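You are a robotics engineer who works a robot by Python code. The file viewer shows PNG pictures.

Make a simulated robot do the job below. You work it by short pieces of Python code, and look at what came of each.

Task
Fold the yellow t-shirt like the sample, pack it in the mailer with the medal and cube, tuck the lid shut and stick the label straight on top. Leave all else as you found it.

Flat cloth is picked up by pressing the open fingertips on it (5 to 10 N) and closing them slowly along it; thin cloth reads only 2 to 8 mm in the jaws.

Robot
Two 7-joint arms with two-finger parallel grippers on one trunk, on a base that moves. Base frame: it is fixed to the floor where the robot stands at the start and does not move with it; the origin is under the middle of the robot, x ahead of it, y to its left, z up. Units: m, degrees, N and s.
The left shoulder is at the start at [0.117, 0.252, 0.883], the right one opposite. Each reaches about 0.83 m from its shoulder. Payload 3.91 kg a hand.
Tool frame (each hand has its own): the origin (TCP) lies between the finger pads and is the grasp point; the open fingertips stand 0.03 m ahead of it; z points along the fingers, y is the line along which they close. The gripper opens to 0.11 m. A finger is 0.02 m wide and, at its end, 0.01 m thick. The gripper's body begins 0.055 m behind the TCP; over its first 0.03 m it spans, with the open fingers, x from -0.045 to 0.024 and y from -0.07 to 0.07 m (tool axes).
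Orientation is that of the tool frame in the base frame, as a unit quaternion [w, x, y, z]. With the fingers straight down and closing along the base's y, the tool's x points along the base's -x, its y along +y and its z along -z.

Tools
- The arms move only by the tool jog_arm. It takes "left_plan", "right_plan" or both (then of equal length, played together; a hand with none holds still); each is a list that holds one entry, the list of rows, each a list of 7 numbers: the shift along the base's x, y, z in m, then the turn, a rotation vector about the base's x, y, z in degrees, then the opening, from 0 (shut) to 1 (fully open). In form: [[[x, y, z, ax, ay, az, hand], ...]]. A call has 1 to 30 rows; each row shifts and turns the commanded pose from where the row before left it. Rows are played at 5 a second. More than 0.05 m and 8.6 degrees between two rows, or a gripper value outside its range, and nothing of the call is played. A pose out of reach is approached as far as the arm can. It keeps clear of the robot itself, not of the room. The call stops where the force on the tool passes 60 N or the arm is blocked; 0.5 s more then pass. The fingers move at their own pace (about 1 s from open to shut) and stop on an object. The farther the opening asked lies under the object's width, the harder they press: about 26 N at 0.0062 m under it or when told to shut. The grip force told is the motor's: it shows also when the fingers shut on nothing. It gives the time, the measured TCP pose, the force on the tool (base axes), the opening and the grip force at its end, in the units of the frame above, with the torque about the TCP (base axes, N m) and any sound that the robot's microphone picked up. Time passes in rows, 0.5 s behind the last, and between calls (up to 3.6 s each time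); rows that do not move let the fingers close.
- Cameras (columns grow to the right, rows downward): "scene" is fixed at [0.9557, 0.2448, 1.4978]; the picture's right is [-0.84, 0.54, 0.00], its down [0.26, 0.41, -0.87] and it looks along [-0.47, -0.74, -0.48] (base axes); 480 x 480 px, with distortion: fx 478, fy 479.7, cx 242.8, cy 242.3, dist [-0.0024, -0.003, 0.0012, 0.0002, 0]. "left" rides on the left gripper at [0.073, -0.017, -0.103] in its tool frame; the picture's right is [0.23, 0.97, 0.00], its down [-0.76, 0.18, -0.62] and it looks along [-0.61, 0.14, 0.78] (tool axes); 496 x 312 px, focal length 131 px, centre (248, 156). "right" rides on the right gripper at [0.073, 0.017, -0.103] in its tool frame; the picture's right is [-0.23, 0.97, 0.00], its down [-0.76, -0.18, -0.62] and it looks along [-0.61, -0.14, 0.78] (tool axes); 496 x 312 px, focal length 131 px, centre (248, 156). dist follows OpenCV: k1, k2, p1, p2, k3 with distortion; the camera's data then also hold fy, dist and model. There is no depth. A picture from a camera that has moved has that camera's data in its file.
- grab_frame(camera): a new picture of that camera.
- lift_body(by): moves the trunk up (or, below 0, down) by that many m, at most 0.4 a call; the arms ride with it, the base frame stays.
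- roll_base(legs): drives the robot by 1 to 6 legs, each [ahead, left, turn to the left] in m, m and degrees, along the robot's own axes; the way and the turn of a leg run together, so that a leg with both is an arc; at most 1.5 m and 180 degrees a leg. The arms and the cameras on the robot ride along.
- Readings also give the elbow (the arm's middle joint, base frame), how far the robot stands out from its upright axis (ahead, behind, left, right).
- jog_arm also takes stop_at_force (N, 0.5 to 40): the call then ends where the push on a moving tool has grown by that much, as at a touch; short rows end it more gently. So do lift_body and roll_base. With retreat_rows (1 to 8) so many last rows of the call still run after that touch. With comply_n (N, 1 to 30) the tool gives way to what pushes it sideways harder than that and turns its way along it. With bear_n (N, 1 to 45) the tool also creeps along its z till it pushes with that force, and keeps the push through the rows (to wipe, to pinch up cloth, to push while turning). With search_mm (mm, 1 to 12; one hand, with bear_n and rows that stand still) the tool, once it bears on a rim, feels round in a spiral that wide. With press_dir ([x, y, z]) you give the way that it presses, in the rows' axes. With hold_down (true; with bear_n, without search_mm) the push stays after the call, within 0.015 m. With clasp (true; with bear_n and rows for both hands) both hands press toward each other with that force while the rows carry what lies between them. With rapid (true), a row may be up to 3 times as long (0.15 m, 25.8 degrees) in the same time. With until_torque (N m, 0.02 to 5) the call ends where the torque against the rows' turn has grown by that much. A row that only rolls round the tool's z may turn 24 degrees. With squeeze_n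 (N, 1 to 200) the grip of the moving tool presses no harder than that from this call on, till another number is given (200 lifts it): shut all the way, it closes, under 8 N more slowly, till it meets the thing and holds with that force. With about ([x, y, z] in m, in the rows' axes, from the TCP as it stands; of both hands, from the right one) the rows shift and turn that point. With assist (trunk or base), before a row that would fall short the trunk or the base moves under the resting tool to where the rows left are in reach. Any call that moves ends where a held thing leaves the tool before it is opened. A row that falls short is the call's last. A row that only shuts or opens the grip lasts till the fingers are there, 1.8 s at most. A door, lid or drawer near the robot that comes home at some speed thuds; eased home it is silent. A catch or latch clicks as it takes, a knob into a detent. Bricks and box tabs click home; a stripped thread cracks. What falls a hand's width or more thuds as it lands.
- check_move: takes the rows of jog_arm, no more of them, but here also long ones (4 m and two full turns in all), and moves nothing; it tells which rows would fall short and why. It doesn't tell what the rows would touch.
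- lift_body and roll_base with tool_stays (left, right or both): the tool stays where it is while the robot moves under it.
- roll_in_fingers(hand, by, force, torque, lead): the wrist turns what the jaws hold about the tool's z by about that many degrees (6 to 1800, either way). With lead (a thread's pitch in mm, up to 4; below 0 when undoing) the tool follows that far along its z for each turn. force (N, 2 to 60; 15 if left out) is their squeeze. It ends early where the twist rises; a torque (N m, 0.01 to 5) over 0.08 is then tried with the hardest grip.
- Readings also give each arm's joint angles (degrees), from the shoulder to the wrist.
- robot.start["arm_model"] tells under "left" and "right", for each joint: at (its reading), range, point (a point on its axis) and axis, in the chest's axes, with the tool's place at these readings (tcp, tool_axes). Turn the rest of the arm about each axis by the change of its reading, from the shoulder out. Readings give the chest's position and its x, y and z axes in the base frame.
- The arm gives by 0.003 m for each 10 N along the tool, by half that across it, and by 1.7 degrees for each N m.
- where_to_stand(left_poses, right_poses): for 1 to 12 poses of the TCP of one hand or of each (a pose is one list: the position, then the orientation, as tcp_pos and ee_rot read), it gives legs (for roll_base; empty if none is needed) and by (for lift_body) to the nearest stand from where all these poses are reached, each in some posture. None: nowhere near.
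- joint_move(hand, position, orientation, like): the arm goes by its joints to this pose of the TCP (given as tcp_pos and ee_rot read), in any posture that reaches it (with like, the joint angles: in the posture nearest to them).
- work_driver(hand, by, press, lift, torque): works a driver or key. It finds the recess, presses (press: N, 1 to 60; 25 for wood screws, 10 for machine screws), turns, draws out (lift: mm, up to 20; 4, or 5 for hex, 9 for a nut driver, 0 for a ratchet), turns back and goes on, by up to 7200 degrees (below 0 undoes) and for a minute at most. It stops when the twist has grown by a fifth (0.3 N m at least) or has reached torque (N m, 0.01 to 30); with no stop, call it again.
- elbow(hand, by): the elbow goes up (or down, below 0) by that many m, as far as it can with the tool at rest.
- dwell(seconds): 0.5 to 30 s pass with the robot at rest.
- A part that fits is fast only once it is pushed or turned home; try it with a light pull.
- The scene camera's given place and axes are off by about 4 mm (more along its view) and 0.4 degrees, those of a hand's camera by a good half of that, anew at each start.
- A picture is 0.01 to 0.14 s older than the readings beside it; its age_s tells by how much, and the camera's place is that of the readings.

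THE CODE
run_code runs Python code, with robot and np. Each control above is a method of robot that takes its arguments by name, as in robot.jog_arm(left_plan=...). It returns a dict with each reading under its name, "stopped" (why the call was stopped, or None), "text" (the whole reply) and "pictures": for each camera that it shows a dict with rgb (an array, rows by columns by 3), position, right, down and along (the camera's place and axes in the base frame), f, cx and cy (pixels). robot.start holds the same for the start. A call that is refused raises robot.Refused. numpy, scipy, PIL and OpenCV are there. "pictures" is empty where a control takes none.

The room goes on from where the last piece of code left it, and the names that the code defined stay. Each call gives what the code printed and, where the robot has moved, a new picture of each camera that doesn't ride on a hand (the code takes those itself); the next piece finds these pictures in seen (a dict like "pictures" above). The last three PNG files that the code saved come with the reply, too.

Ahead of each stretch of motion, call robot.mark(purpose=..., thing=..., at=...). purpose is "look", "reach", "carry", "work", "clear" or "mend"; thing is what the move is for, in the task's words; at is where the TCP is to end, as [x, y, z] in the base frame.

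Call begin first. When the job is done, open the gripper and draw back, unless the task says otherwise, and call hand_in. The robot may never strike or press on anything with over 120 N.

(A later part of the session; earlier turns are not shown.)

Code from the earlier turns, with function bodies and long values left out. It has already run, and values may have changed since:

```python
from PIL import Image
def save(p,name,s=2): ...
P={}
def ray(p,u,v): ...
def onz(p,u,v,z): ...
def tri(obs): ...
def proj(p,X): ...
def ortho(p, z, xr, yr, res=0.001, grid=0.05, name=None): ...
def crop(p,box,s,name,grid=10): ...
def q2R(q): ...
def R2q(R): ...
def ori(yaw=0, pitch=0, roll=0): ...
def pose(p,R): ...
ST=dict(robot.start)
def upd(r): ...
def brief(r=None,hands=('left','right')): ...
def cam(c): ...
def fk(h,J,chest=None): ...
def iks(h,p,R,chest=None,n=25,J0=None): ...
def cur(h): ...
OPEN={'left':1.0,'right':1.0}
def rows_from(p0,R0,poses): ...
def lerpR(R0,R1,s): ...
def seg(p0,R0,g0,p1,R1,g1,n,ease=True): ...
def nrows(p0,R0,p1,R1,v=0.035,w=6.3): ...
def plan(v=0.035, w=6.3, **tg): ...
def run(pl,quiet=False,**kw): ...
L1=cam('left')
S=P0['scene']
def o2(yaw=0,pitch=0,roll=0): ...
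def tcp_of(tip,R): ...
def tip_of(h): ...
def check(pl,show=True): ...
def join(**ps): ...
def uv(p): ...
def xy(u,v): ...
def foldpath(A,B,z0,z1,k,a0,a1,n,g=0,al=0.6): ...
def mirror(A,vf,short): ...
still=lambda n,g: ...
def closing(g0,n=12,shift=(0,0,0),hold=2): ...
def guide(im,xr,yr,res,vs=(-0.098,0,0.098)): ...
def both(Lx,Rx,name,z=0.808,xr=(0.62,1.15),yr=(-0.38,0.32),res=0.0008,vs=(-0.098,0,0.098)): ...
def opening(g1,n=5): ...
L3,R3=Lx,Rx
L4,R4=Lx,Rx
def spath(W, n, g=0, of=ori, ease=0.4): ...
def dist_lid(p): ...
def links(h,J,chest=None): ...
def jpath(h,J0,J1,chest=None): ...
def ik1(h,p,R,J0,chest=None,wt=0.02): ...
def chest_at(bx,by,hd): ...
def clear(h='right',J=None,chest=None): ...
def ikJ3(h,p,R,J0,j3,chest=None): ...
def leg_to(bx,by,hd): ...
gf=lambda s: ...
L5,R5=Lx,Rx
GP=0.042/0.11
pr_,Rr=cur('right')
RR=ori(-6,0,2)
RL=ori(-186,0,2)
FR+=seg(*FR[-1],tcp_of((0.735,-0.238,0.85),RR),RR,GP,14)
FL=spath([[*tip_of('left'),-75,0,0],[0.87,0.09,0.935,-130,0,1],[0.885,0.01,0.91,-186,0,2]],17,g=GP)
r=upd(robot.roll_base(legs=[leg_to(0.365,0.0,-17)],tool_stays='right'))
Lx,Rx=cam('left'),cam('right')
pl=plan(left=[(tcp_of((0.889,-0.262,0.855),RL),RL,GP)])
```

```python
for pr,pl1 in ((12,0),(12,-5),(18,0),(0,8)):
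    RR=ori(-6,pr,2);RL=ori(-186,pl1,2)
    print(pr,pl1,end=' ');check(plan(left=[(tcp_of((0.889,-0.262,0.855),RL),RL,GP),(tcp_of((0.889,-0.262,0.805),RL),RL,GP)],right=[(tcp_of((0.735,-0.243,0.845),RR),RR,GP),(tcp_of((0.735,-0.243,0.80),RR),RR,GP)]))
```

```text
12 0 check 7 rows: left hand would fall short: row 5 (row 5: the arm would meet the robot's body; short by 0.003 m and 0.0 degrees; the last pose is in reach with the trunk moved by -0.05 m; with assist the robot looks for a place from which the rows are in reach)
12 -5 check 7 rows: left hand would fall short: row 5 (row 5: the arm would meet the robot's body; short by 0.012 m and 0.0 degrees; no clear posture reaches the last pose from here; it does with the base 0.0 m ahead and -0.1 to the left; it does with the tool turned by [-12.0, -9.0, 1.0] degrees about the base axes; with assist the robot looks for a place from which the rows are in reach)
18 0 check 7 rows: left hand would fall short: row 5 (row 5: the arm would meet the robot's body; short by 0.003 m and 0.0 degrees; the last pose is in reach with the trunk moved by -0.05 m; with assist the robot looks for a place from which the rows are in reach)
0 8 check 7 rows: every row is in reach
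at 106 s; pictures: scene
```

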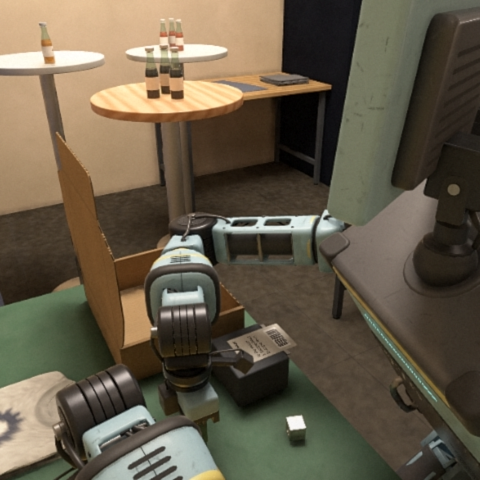

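```python
L6=P['left']
crop(L6,(375,0,496,170),7,'a.png');crop(R5,(0,0,130,90),9,'b.png');crop(L3,(70,105,185,165),10,'c.png')
print(L6['position'])
```

```text
[ 0.9613 -0.0963  1.0436]
at 106 s; pictures: a.png, b.png, c.png
```

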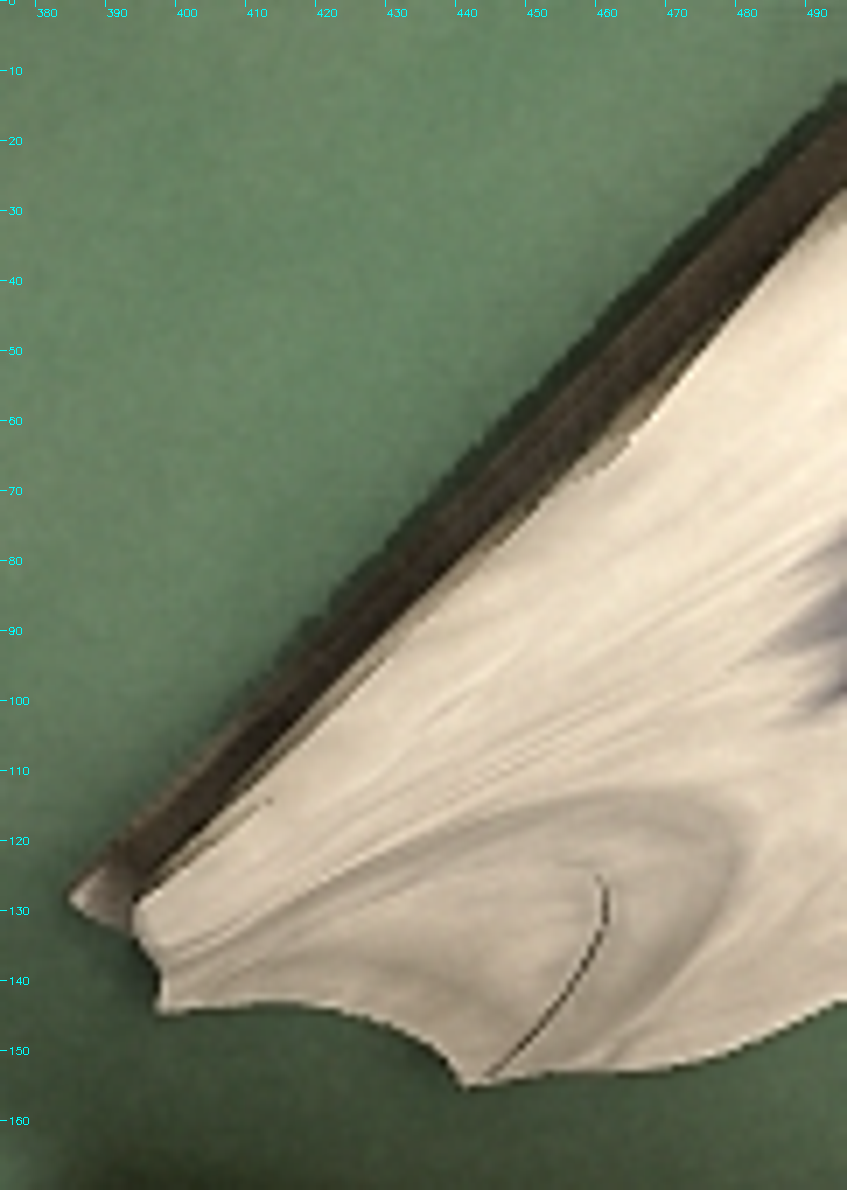

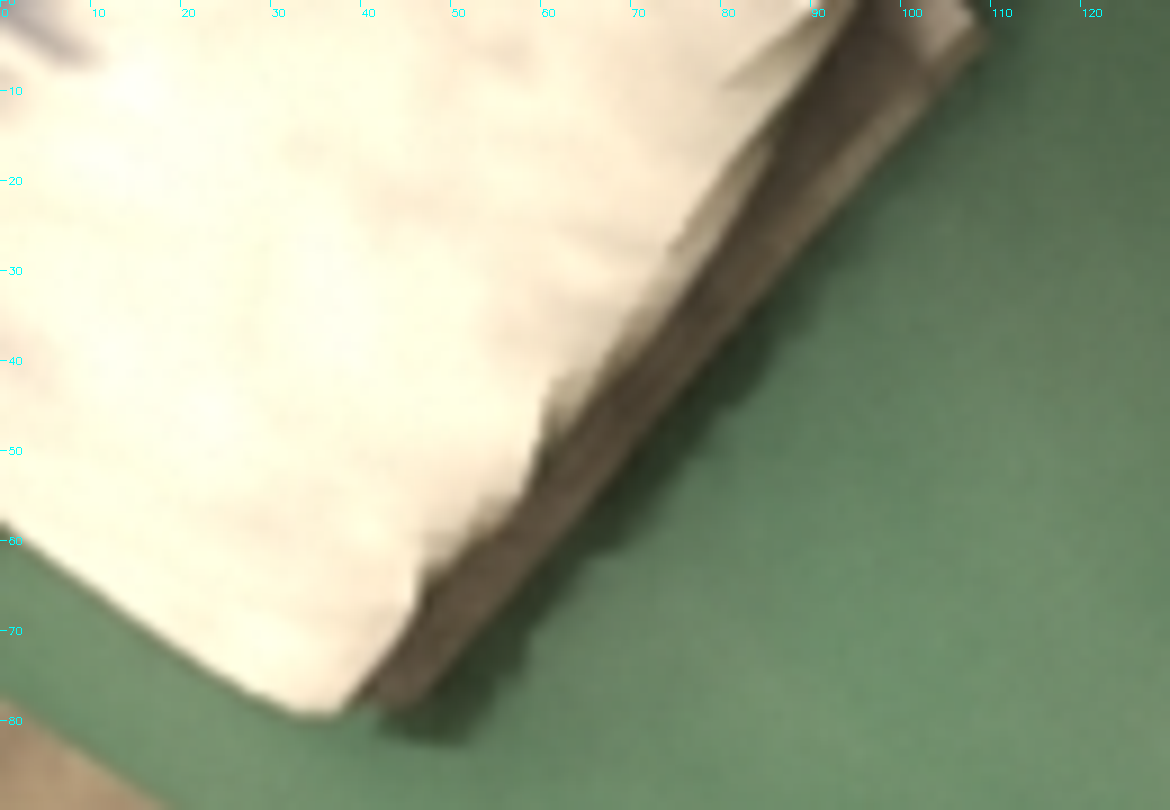

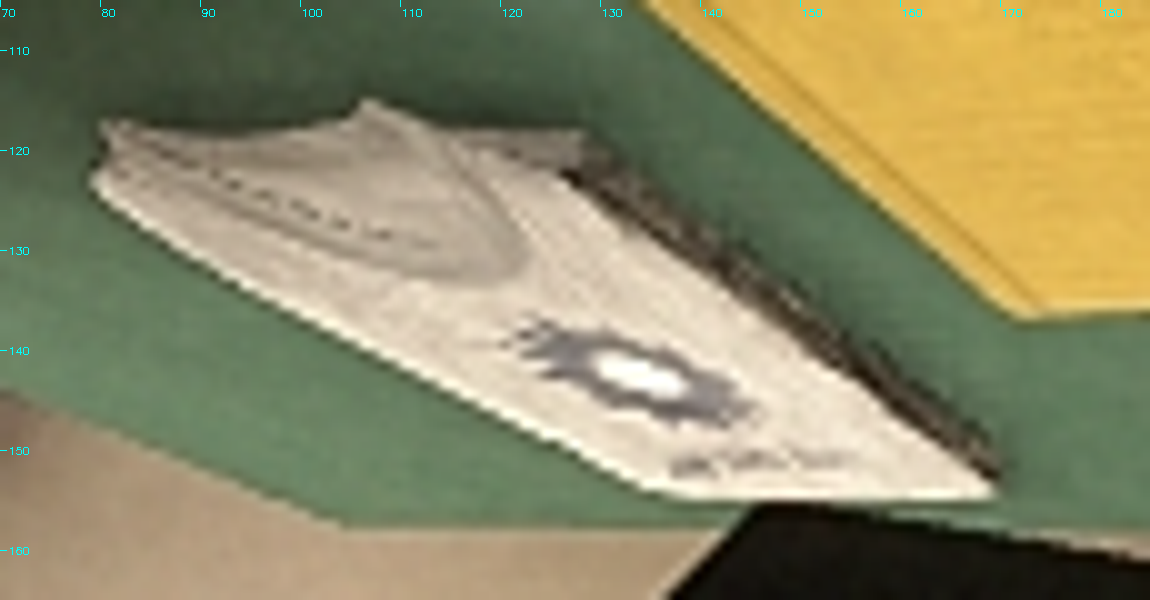

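```python
print('neck L',tri([(L6,397.5,144.5),(S,88.5,421),(L3,106.5,115)]))
print('neck R',tri([(L6,441,155),(S,75.3,381.5),(L3,80,117)]))
print('hem corner',tri([(L6,384.7,128.5),(R5,109.5,4),(R4,153.3,36),(S,82.5,448.5),(L3,128.5,118.3)]))
print('far-left bottom',tri([(R5,45,79),(L3,170,152.5),(L1,121.5,81.5)]),onz(R5,45,79,0.801),onz(L3,170,152.5,0.807))
print('far-left top',tri([(R5,35,79.5),(L3,169,155),(L1,118,83)]))
print('yellow neck',[onz(L6,*p,0.807) for p in((107/2,128/2),(182/2,262/2))])
```

```text
neck L (array([ 0.8646, -0.4047,  0.8132]), [0.0027, 0.0063, 0.0054])
neck R (array([ 0.8579, -0.5097,  0.8152]), [0.0026, 0.0056, 0.0058])
hem corner (array([ 0.8883, -0.3587,  0.8049]), [0.0054, 0.0047, 0.0037, 0.0053, 0.0045])
far-left bottom (array([ 1.0716, -0.3633,  0.8256]), [0.0076, 0.0057, 0.0022]) [ 1.0901 -0.3777  0.801 ] [ 1.1133 -0.404   0.807 ]
far-left top (array([ 1.0714, -0.367 ,  0.8369]), [0.0062, 0.008, 0.0048])
yellow neck [array([0.8988, 0.2043, 0.807 ]), array([0.7814, 0.2132, 0.807 ])]
at 106 s; pictures: none, as the robot has not moved
```

```python
RR=ori(-6,8,2);RL=ori(-186,8,2)
pl=plan(left=[(tcp_of((0.889,-0.262,0.845),RL),RL,GP)],right=[(tcp_of((0.735,-0.246,0.838),RR),RR,GP)]);assert check(pl)
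robot.mark(purpose='reach',thing='yellow t-shirt',at=[0.885,-0.262,0.835])
run(pl)
Lx,Rx=cam('left'),cam('right')
ortho(Lx,0.809,(0.78,0.94),(-0.33,-0.17),0.00025,grid=0.02,name='a.png');ortho(Rx,0.803,(0.68,0.84),(-0.33,-0.17),0.00025,grid=0.02,name='b.png');save(Lx,'c.png',2)
```

```text
check 5 rows: every row is in reach
t 107.0 stopped: None
left [ 0.8845 -0.2626  0.8745] z [ 0.14  0.04 -0.99] y [-0.1  -0.99 -0.05] F [0.6, 2.4, 0.4] w 0.0415 gf 0.0 J [118.2, -13.5, -89.8, 50.4, 79.4, -89.8, -105.4] el [0.7791, 0.028, 1.0691]
right [ 0.7306 -0.247   0.8675] z [ 0.14  0.03 -0.99] y [0.1  0.99 0.04] F [0.1, 0.3, 0.0] w 0.0412 gf 0.1 J [108.9, 40.8, -82.3, 126.1, 76.0, -90.6, 73.4] el [0.561, -0.525, 1.0319]
  > left joints allow a turn about the tool's z of: [60.0, -280.0]
  > right joints allow a turn about the tool's z of: [100.0, -250.0]
  > stops so far: 1
at 107 s; pictures: scene, a.png, b.png, c.png
```

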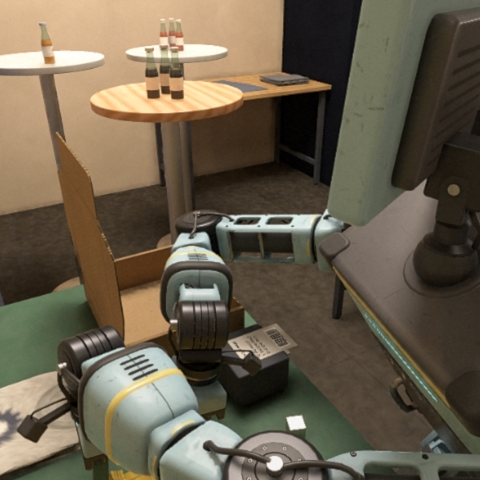

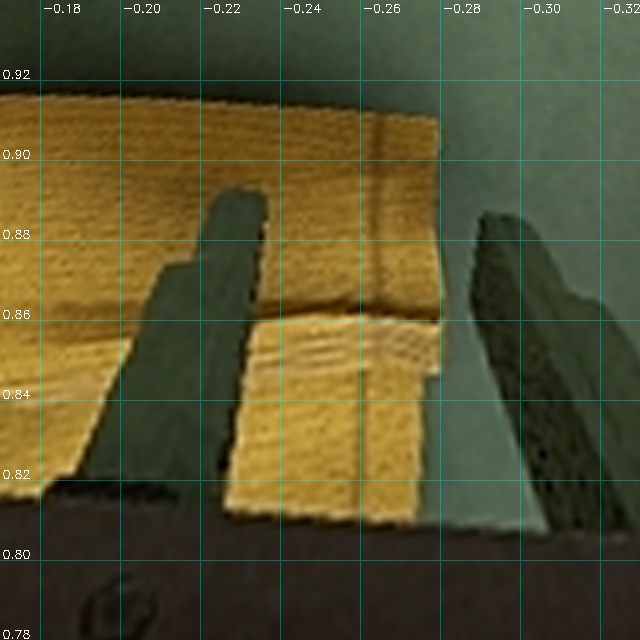

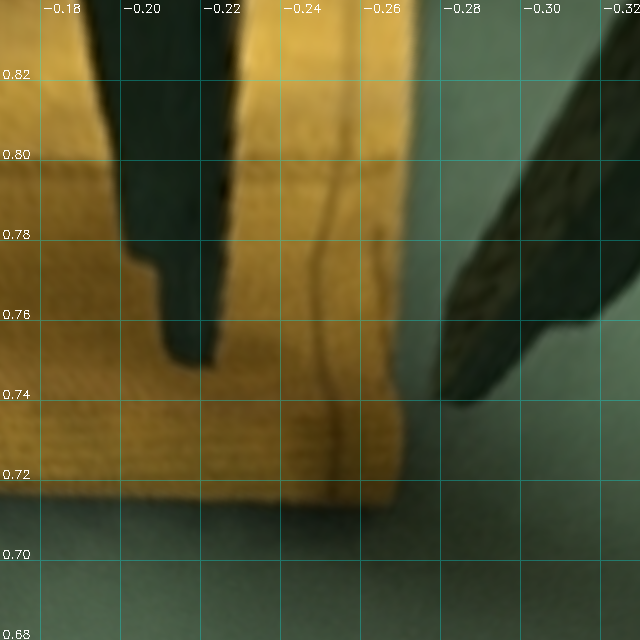

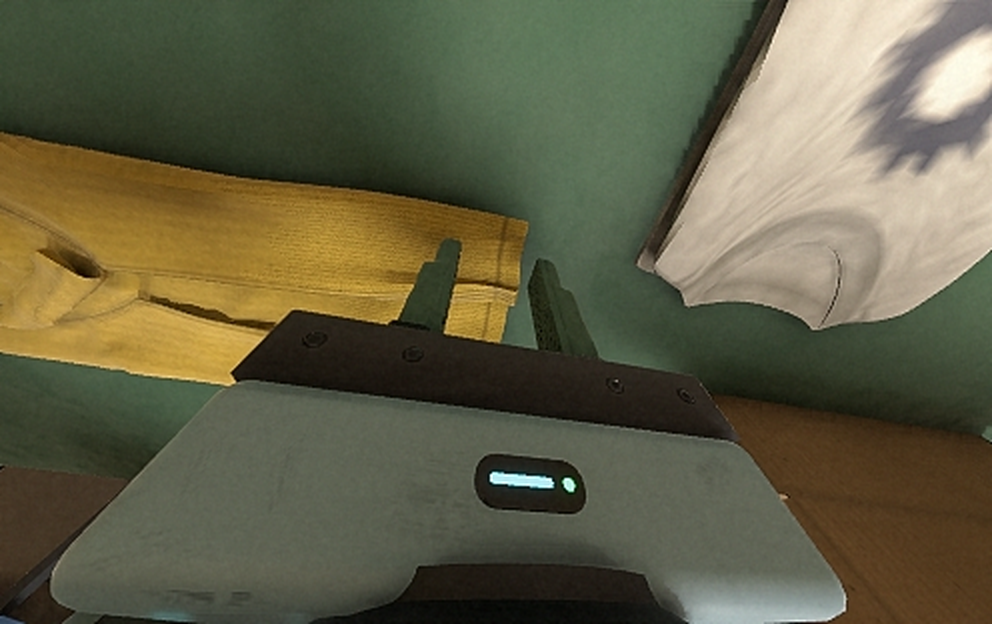

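```python
RR=ori(-4,8,3.3);RL=ori(-184,8,3.3)
pl=plan(v=0.015,left=[(tcp_of((0.890,-0.2625,0.815),RL),RL,GP)],right=[(tcp_of((0.737,-0.252,0.808),RR),RR,GP)]);assert check(pl)
run(pl,quiet=True)
t0={h:np.array(ST[h+'_torque']) for h in OPEN};f0={h:np.array(ST[h+'_wrist_force']) for h in OPEN}
robot.mark(purpose='work',thing='yellow t-shirt',at=[0.886,-0.245,0.837])
run({'left':still(7,GP),'right':still(7,GP)},bear_n=7,press_dir=[0,0,-1],quiet=True)
for h in OPEN: print(h,tip_of(h),np.array(ST[h+'_torque'])-t0[h],np.array(ST[h+'_wrist_force'])-f0[h])
run({'left':closing(GP,12,shift=(0.001,0.018,0)),'right':closing(GP,12,shift=(0.001,0.018,0))},bear_n=7,press_dir=[0,0,-1])
print(tip_of('left'),tip_of('right'))
Lx,Rx=cam('left'),cam('right')
save(Lx,'a.png',2);save(Rx,'b.png',2)
```

```text
check 3 rows: every row is in reach
left [ 0.8899 -0.2634  0.8076] [0.19 0.08 0.02] [-0.3  0.5  5.8]
right [ 0.7375 -0.2519  0.8024] [0.09 0.02 0.01] [-0.6 -1.4  6.3]
t 112.8 stopped: None
left [ 0.886  -0.2475  0.8391] z [ 0.14  0.05 -0.99] y [-0.07 -1.   -0.06] F [0.2, 0.6, 6.1] w 0.0056 gf 18.7 J [114.6, -10.8, -91.2, 54.0, 76.5, -88.1, -102.2] el [0.7859, 0.0421, 1.0478]
right [ 0.7343 -0.2362  0.8329] z [ 0.15  0.06 -0.99] y [0.07 1.   0.07] F [0.3, -1.9, 8.6] w 0.004 gf 19.4 J [104.4, 39.7, -83.9, 124.6, 70.4, -87.0, 71.4] el [0.561, -0.5188, 1.0091]
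  > left joints allow a turn about the tool's z of: [70.0, -280.0]
  > right joints allow a turn about the tool's z of: [110.0, -250.0]
  > stops so far: 1
[ 0.8903 -0.2459  0.8094] [ 0.7388 -0.2345  0.8033]
at 113 s; pictures: scene, a.png, b.png
```

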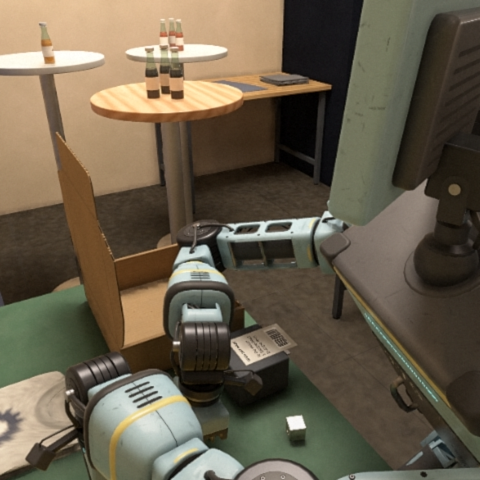

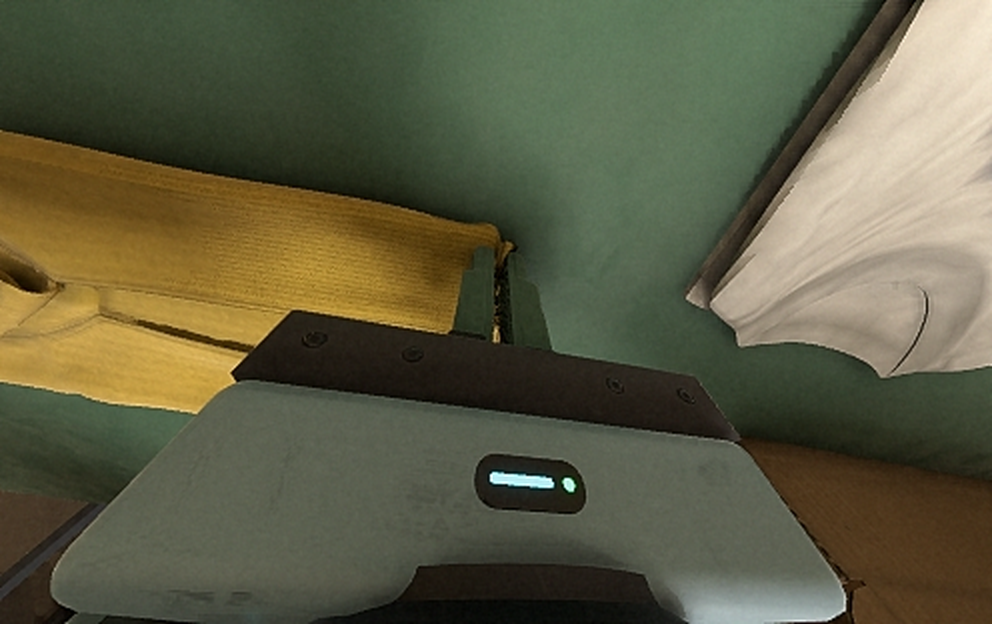

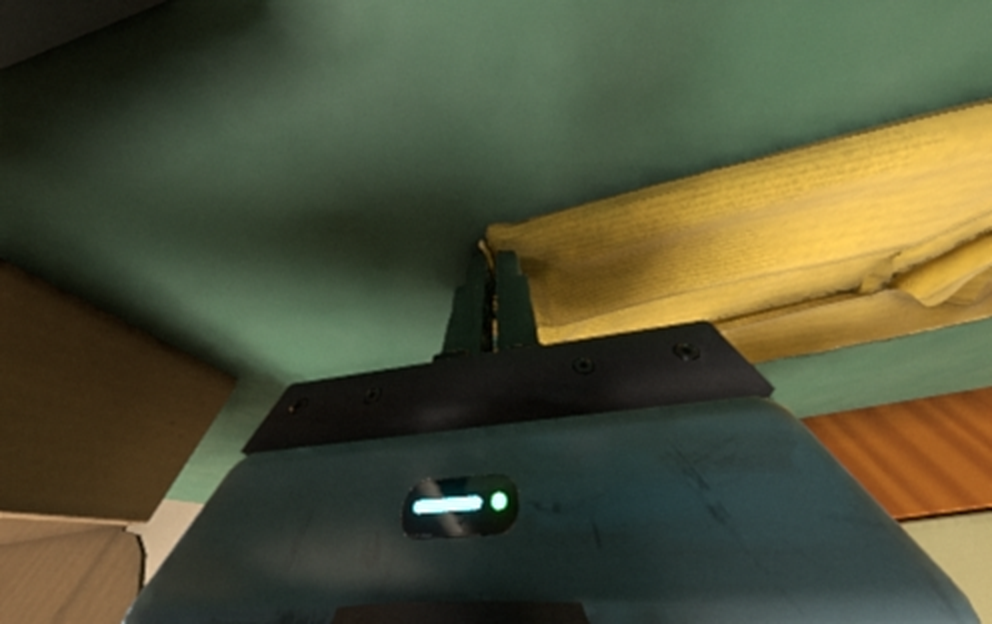

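```python
tl,tr=tip_of('left'),tip_of('right')
FL=spath([[*tl,-184,8,3.3],[0.894,-0.175,0.809+0.085,-184,8,3],[0.899,-0.085,0.809+0.152,-183,8,0],[0.902,-0.025,0.809+0.163,-183,8,-3]],16)
FR=spath([[*tr,-4,8,3.3],[0.743,-0.164,0.803+0.085,-4,8,3],[0.748,-0.074,0.803+0.152,-3,8,0],[0.751,-0.014,0.803+0.163,-3,8,-3]],16)
pl=join(left=FL,right=FR);assert check(pl)
robot.mark(purpose='work',thing='yellow t-shirt',at=[0.912,0.15,0.86])
run(pl)
Lx,Rx=cam('left'),cam('right')
save(Lx,'a.png',2);save(Rx,'b.png',2)
```

```text
check 16 rows: every row is in reach
t 116.4 stopped: None
left [ 0.8988 -0.0226  0.9981] z [ 0.14 -0.05 -0.99] y [-0.05 -1.    0.04] F [0.4, 2.3, 0.7] w 0.0053 gf 18.3 J [124.7, 32.5, -77.8, 103.0, 88.6, -99.9, -96.1] el [0.8338, 0.284, 1.1131]
right [ 0.747  -0.0116  0.9918] z [ 0.13 -0.04 -0.99] y [ 0.05  1.   -0.04] F [0.2, 0.2, -0.3] w 0.004 gf 19.6 J [130.8, -3.2, -82.2, 101.3, 93.4, -97.3, 91.0] el [0.6859, -0.3079, 1.147]
  > left joints allow a turn about the tool's z of: [70.0, -270.0]
  > right joints allow a turn about the tool's z of: [80.0, -260.0]
  > stops so far: 1
at 116 s; pictures: scene, a.png, b.png
```

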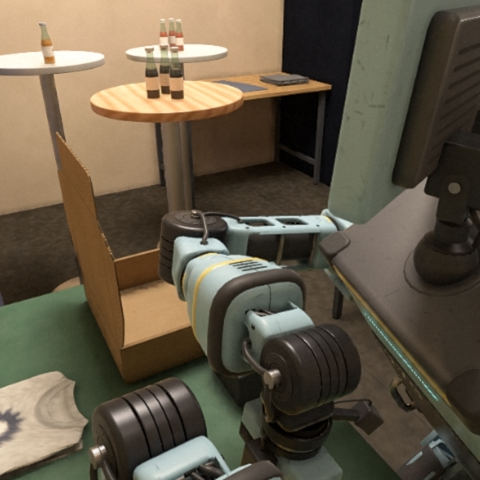

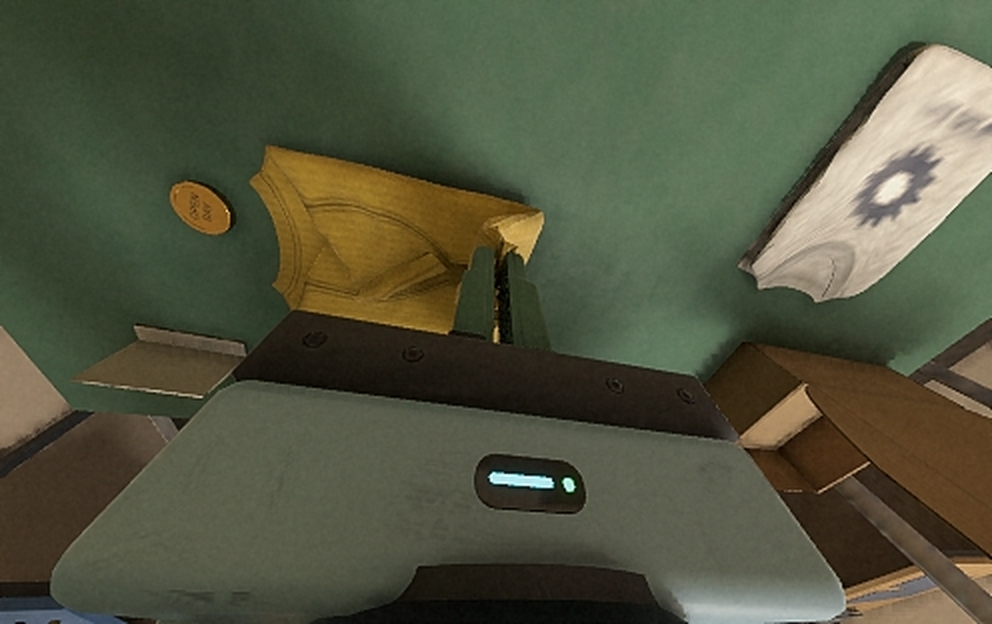

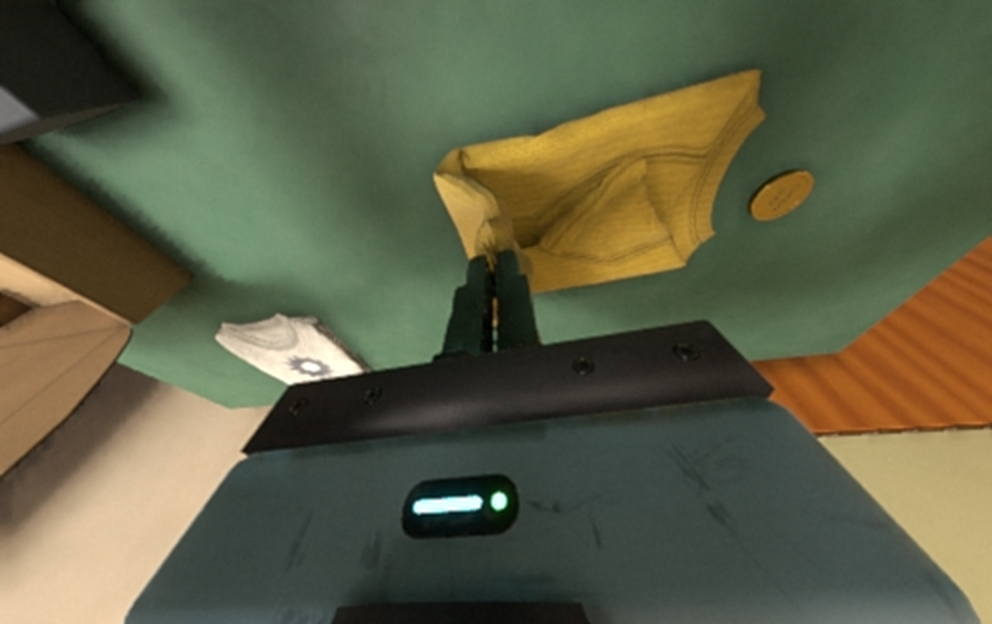

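```python
r=upd(robot.roll_base(legs=[leg_to(0.36,0.11,-3)],tool_stays='both'));brief(r);print(ST['robot x, y, heading'])
tl,tr=tip_of('left'),tip_of('right')
FL=spath([[*tl,-183,8,-3],[0.906,0.06,0.809+0.112,-183,6,-13],[0.911,0.132,0.809+0.036,-183,5,-24]],13)
FR=spath([[*tr,-3,8,-3],[0.755,0.071,0.803+0.112,-3,8,-13],[0.760,0.143,0.803+0.036,-3,8,-24]],13)
pl=join(left=FL,right=FR);assert check(pl)
run(pl)
Lx,Rx=cam('left'),cam('right')
save(Lx,'a.png',2);save(Rx,'b.png',2);both(Lx,Rx,'c.png',z=0.812,xr=(0.66,1.0),yr=(-0.15,0.32),res=0.0006,vs=())
```

```text
t 119.5 stopped: None
left [ 0.8984 -0.0277  0.9988] z [ 0.13 -0.05 -0.99] y [-0.06 -1.    0.04] F [-0.4, 2.5, 1.1] w 0.0053 gf 17.7 J [127.0, -6.3, -79.9, 64.5, 84.8, -96.2, -109.0] el [0.766, 0.265, 1.126]
right [ 0.746  -0.016   0.9925] z [ 0.13 -0.05 -0.99] y [ 0.06  1.   -0.04] F [0.3, 0.1, -0.1] w 0.004 gf 19.3 J [128.8, 30.0, -79.9, 124.4, 96.1, -100.8, 94.3] el [0.704, -0.3109, 1.133]
  > stops so far: 1
[0.3577, 0.1047, -3.2]
check 13 rows: every row is in reach
t 122.6 stopped: None
left [0.9083 0.1447 0.8718] z [ 0.09 -0.41 -0.91] y [-0.05 -0.91  0.4 ] F [0.7, 2.0, 1.2] w 0.0053 gf 17.6 J [104.1, 32.8, -74.4, 98.0, 81.9, -73.8, -116.3] el [0.7398, 0.4892, 1.008]
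right [0.7551 0.1551 0.8658] z [ 0.14 -0.4  -0.9 ] y [ 0.05  0.92 -0.4 ] F [0.2, -0.1, -0.1] w 0.0037 gf 18.1 J [127.2, -13.2, -103.7, 89.4, 91.2, -99.8, 98.7] el [0.7358, -0.0671, 1.114]
  > left joints allow a turn about the tool's z of: [50.0, -290.0]
  > right joints allow a turn about the tool's z of: [60.0, -270.0]
  > stops so far: 1
at 123 s; pictures: scene, a.png, b.png, c.png
```

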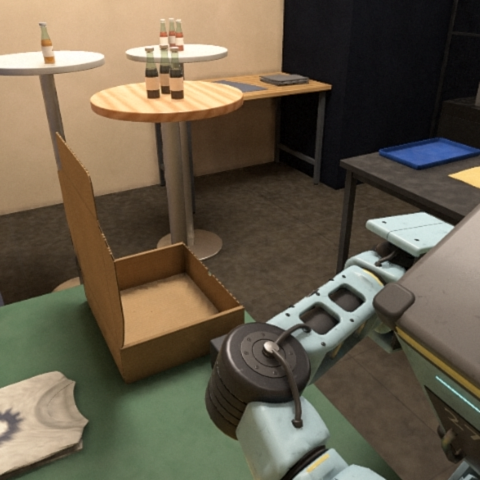

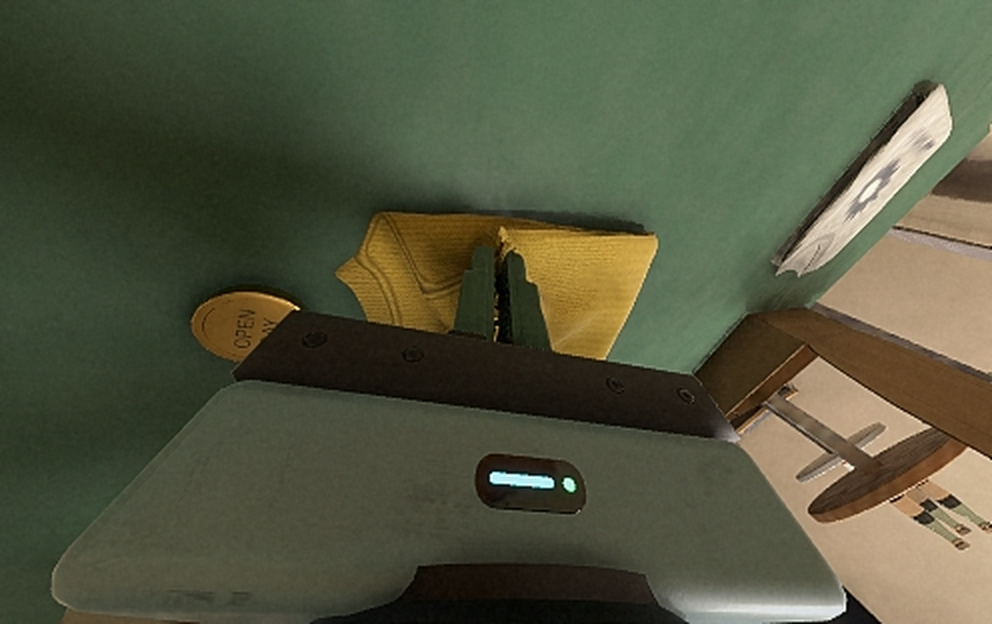

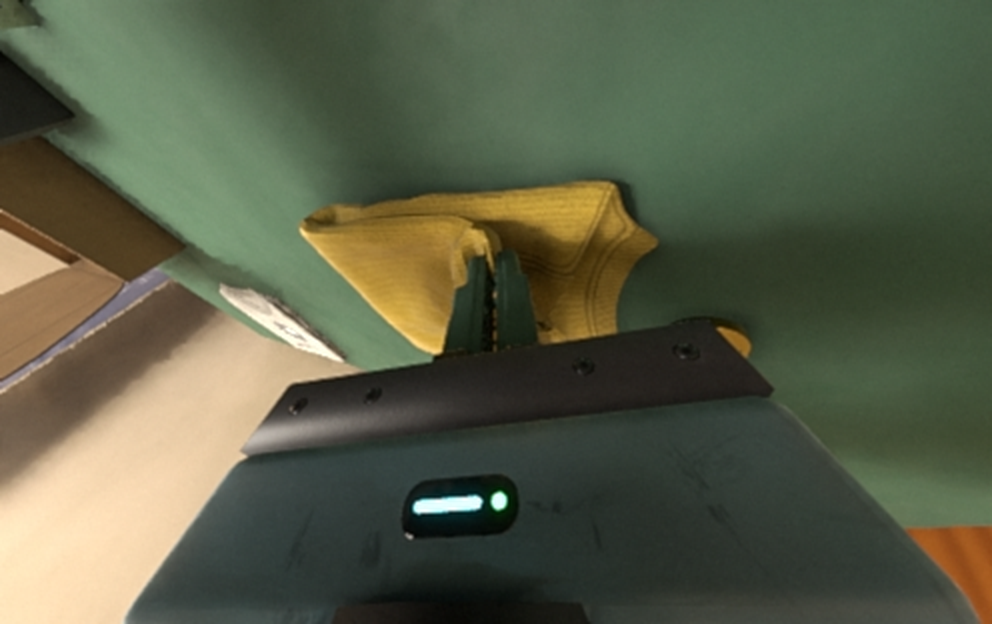

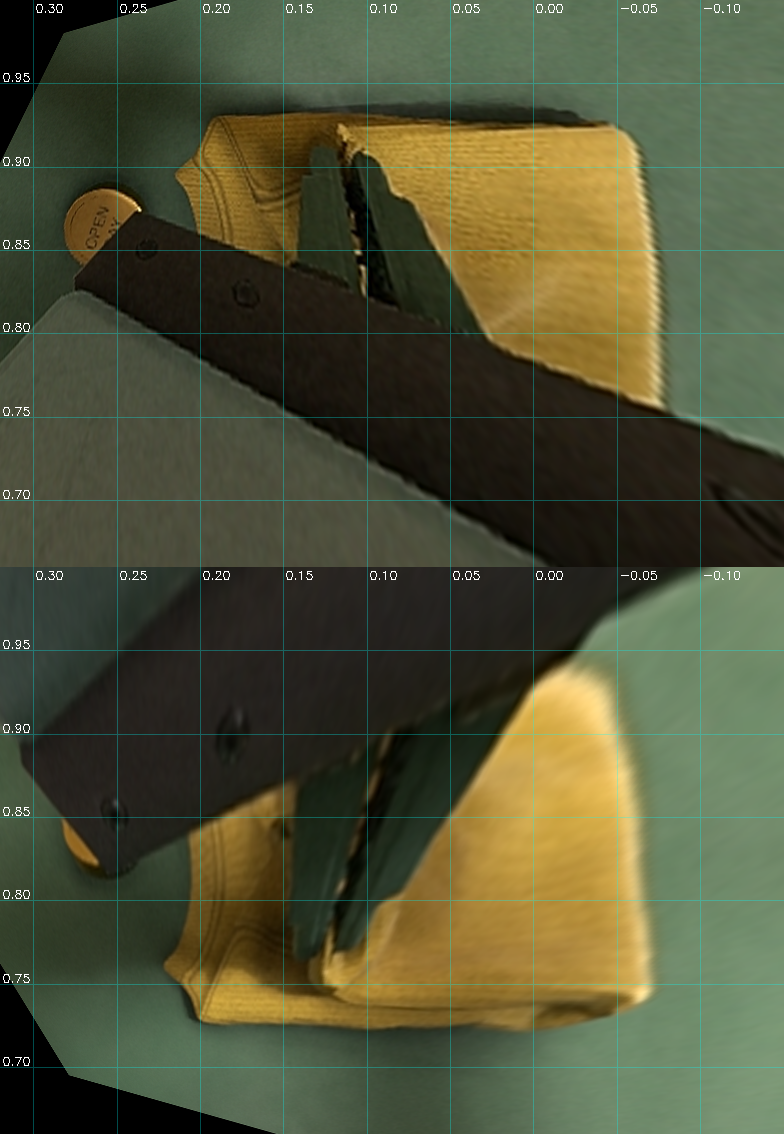

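```python
tl,tr=tip_of('left'),tip_of('right')
g3=0.026/0.11
gf=lambda s:np.clip((s-0.15)/0.4,0,1)*g3
FL=spath([[*tl,-183,5,-24],[0.912,0.150,0.807+0.022,-183,4,-12],[0.913,0.180,0.807+0.017,-183,3,1],[0.915,0.215,0.807+0.019,-183,2,8]],12,g=gf,ease=0)
FR=spath([[*tr,-3,8,-24],[0.758,0.160,0.800+0.023,-3,8,-12],[0.758,0.190,0.800+0.018,-3,8,1],[0.760,0.225,0.800+0.020,-3,8,8]],12,g=gf,ease=0)
FL+=seg(*FL[-1],tcp_of((0.917,0.215,0.865),ori(-183,2,6)),ori(-183,2,6),g3,2,False);FR+=seg(*FR[-1],tcp_of((0.76,0.222,0.858),ori(-3,8,6)),ori(-3,8,6),g3,2,False)
FL+=seg(*FL[-1],(0.94,0.18,0.95),ori(-160,0,0),g3,5);FR+=seg(*FR[-1],(0.77,0.08,0.96),ori(10,5,0),g3,5)
pl=join(left=FL,right=FR);assert check(pl)
robot.mark(purpose='clear',thing='yellow t-shirt',at=[0.94,0.18,0.95])
run(pl)
Lx,Rx=cam('left'),cam('right')
save(Lx,'a.png',2);save(Rx,'b.png',2);both(Lx,Rx,'c.png',z=0.815,xr=(0.66,1.0),yr=(-0.15,0.32),res=0.0006,vs=())
```

```text
check 19 rows: every row is in reach
t 127.1 stopped: None
left [0.9397 0.1796 0.9505] z [-0.  0. -1.] y [ 0.34 -0.94 -0.  ] F [0.3, 2.0, 0.8] w 0.0264 gf 0.0 J [119.9, 22.5, -79.6, 80.8, 87.7, -100.0, -98.2] el [0.7702, 0.431, 1.0892]
right [0.7699 0.0797 0.9599] z [ 0.08  0.01 -1.  ] y [-0.17  0.99 -0.01] F [0.0, 0.0, -0.3] w 0.0264 gf 0.2 J [130.1, 15.0, -88.8, 110.3, 95.1, -90.2, 82.1] el [0.7339, -0.229, 1.143]
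  > left joints allow a turn about the tool's z of: [70.0, -270.0]
  > right joints allow a turn about the tool's z of: [90.0, -250.0]
  > stops so far: 1
at 127 s; pictures: scene, a.png, b.png, c.png
```

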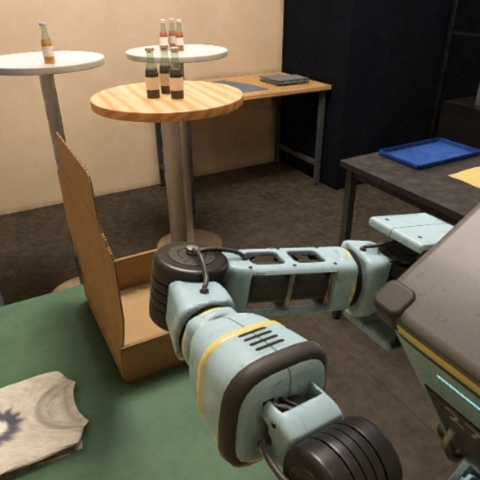

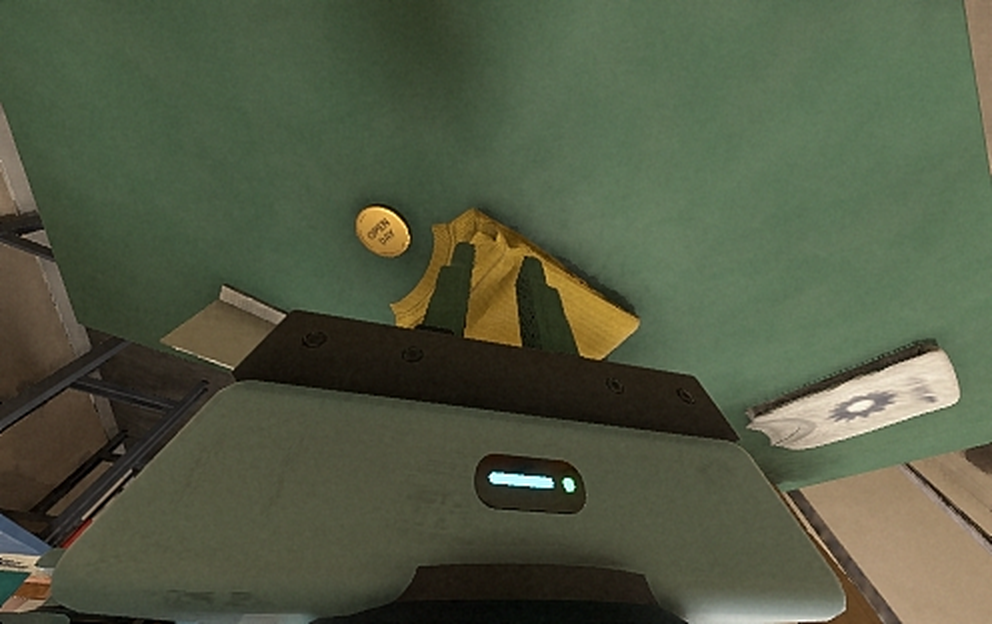

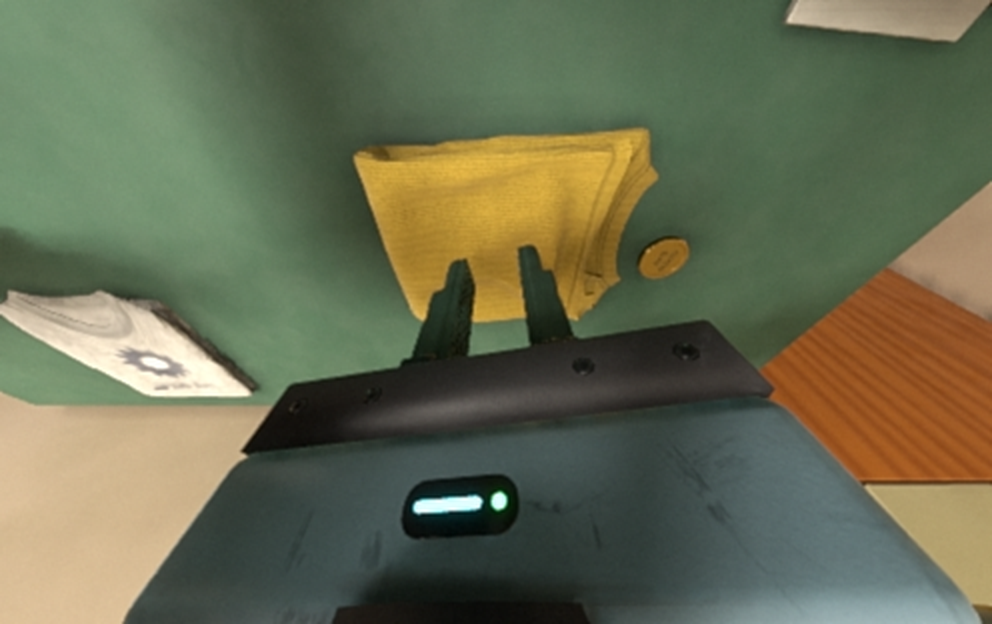

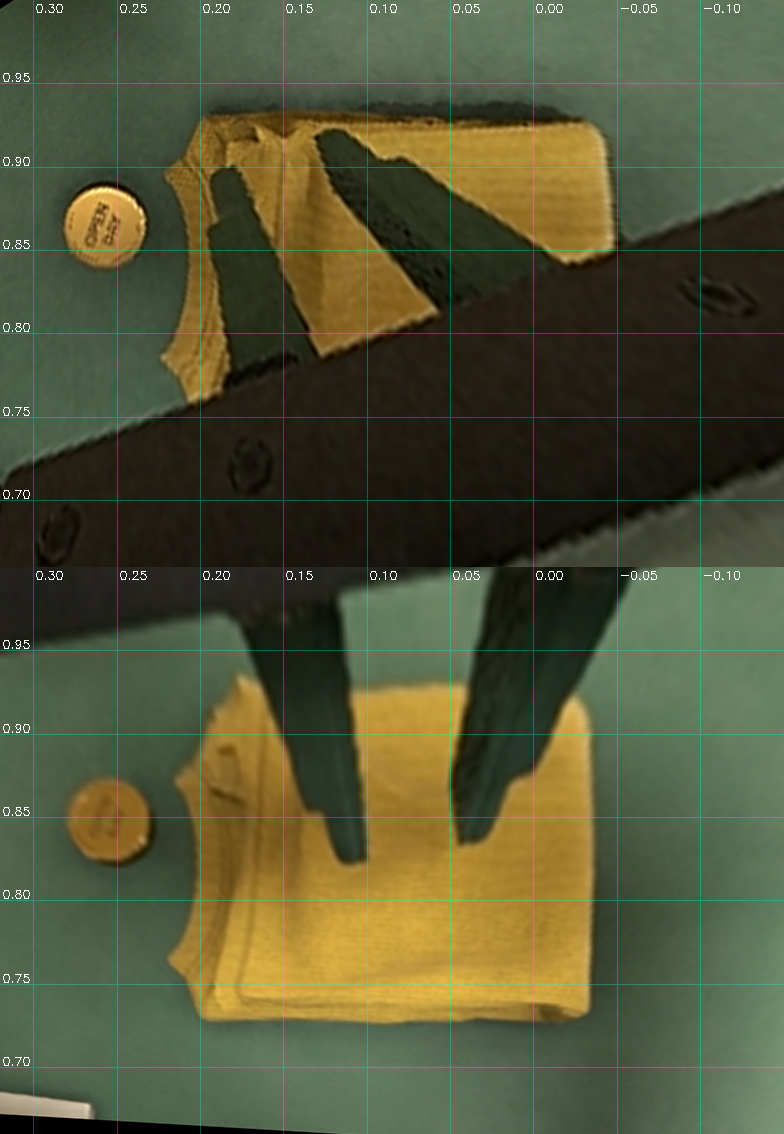

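```python
GP=0.046/0.11
RL=ori(-91,-11);RR=ori(89,-11)
pl=plan(w=7,left=[(tcp_of((0.918,0.150,0.865),RL),RL,GP)],right=[(tcp_of((0.915,0.003,0.86),RR),RR,GP)]);assert check(pl)
robot.mark(purpose='reach',thing='yellow t-shirt',at=[0.922,0.15,0.84])
run(pl)
Lx,Rx=cam('left'),cam('right')
save(Lx,'a.png',2);save(Rx,'b.png',2)
Image.fromarray(np.vstack([ortho(Lx,0.822,(0.82,0.98),(-0.06,0.24),0.0003,grid=0.02),ortho(Rx,0.816,(0.82,0.98),(-0.06,0.24),0.0003,grid=0.02)])).save('c.png')
```

```text
check 12 rows: every row is in reach
t 130.1 stopped: None
left [0.9244 0.15   0.8949] z [-0.19 -0.   -0.98] y [ 0.98 -0.02 -0.19] F [0.2, 2.1, 0.9] w 0.0465 gf 0.1 J [114.6, 16.3, -80.0, 72.3, 91.2, -101.5, -31.2] el [0.7763, 0.396, 1.0541]
right [0.9214 0.0035 0.8893] z [-0.18 -0.   -0.98] y [-0.98  0.02  0.18] F [-0.3, 0.1, -0.5] w 0.0471 gf 0.0 J [119.3, 13.0, -88.9, 68.1, 96.5, -96.9, -37.0] el [0.742, -0.218, 1.076]
  > left joints allow a turn about the tool's z of: [140.0, -200.0]
  > right joints allow a turn about the tool's z of: [210.0, -130.0]
  > stops so far: 1
at 130 s; pictures: scene, a.png, b.png, c.png
```

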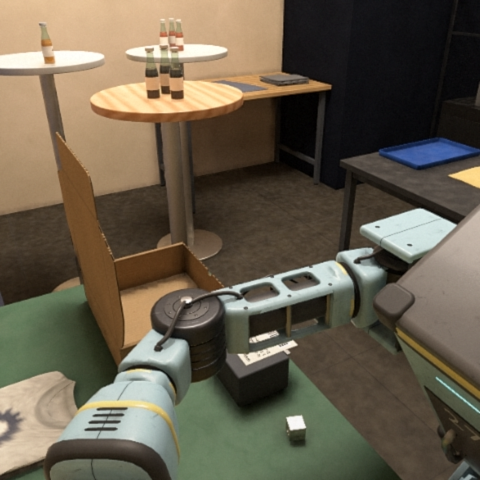

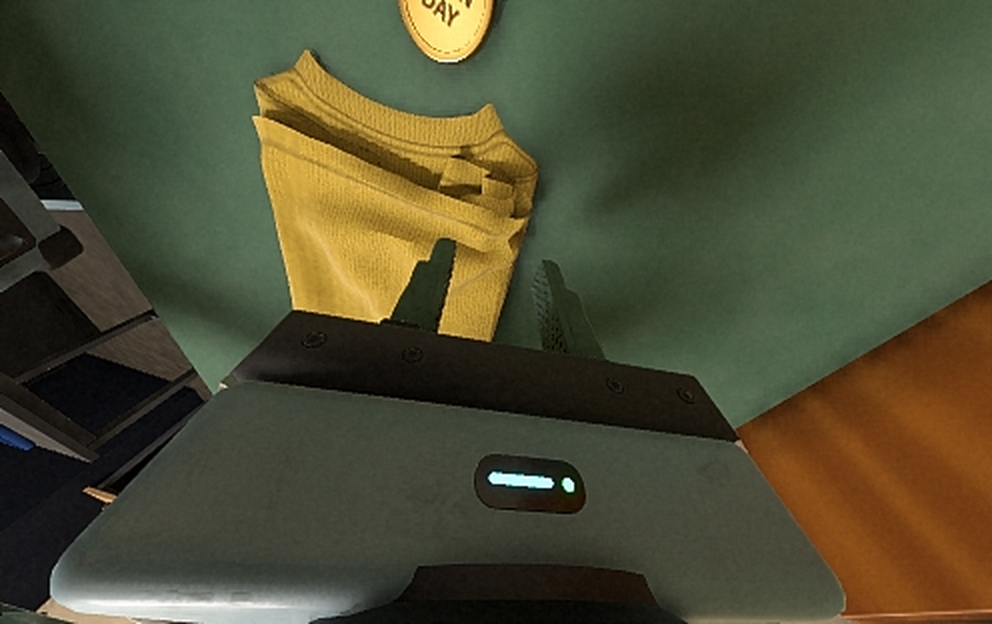

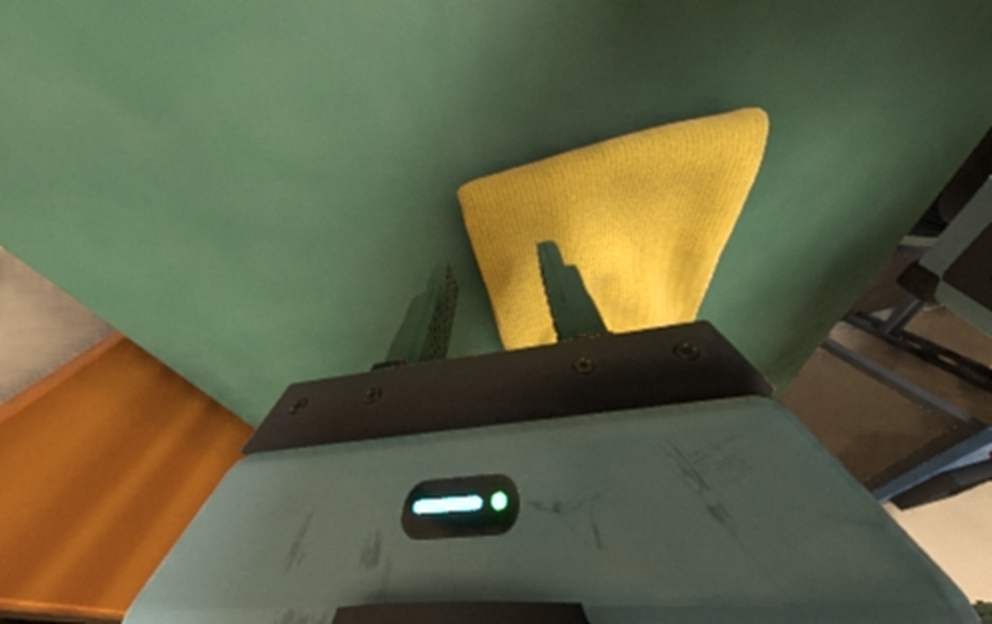

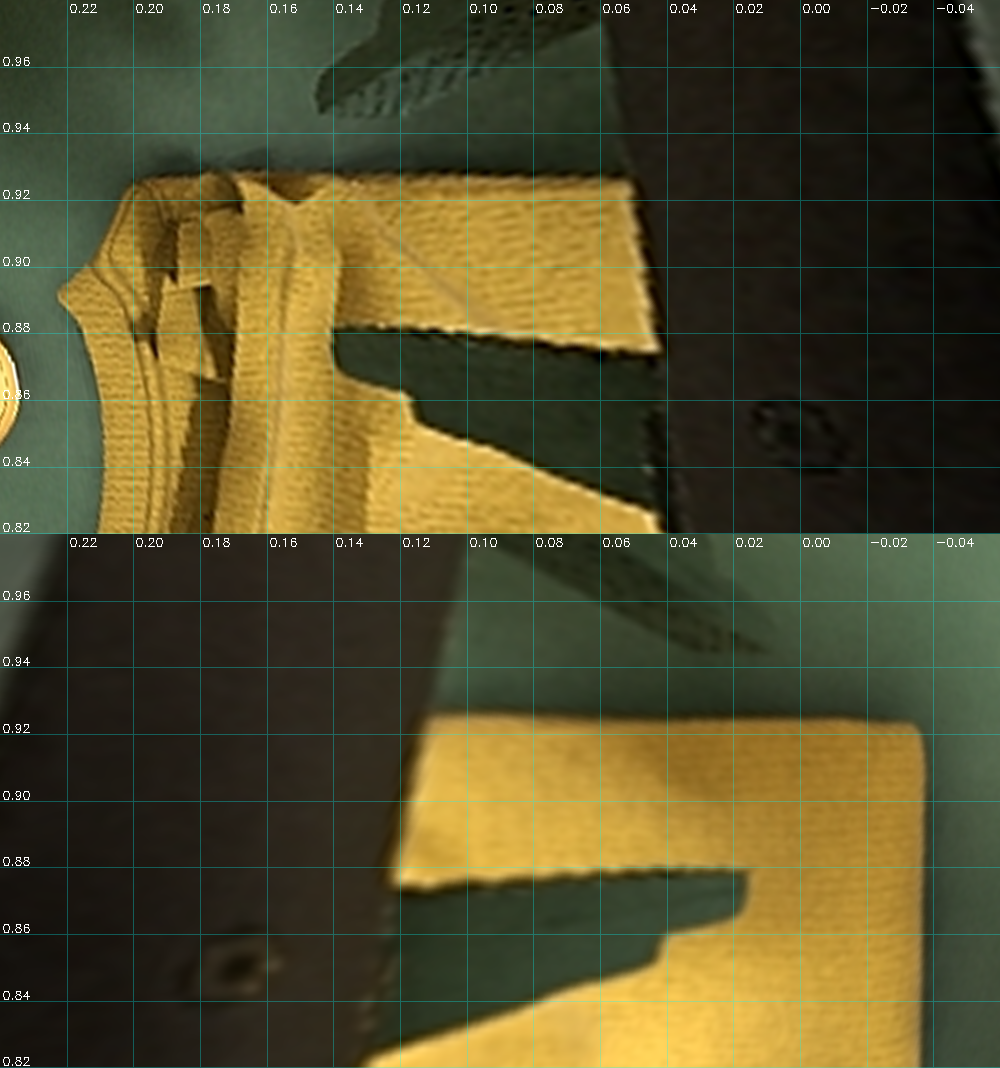

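```python
pl=plan(v=0.015,left=[(tcp_of((0.9146,0.146,0.819),RL),RL,GP)],right=[(tcp_of((0.9116,0.003,0.812),RR),RR,GP)]);assert check(pl)
run(pl,quiet=True)
t0={h:np.array(ST[h+'_torque']) for h in OPEN};f0={h:np.array(ST[h+'_wrist_force']) for h in OPEN}
robot.mark(purpose='reach',thing='yellow t-shirt',at=[0.908,0.146,0.84])
run({'left':still(7,GP),'right':still(7,GP)},bear_n=8,press_dir=[0,0,-1],quiet=True)
for h in OPEN: print(h,tip_of(h),np.array(ST[h+'_torque'])-t0[h],np.array(ST[h+'_wrist_force'])-f0[h])
save(cam('left'),'a.png',2);save(cam('right'),'b.png',2)
```

```text
check 4 rows: every row is in reach
left [0.9139 0.1455 0.8114] [ 0.06 -0.15  0.02] [0.1 1.3 8.2]
right [0.912  0.0028 0.8033] [ 0.01 -0.11 -0.01] [-1.3 -1.3  8.2]
at 133 s; pictures: scene, a.png, b.png
```

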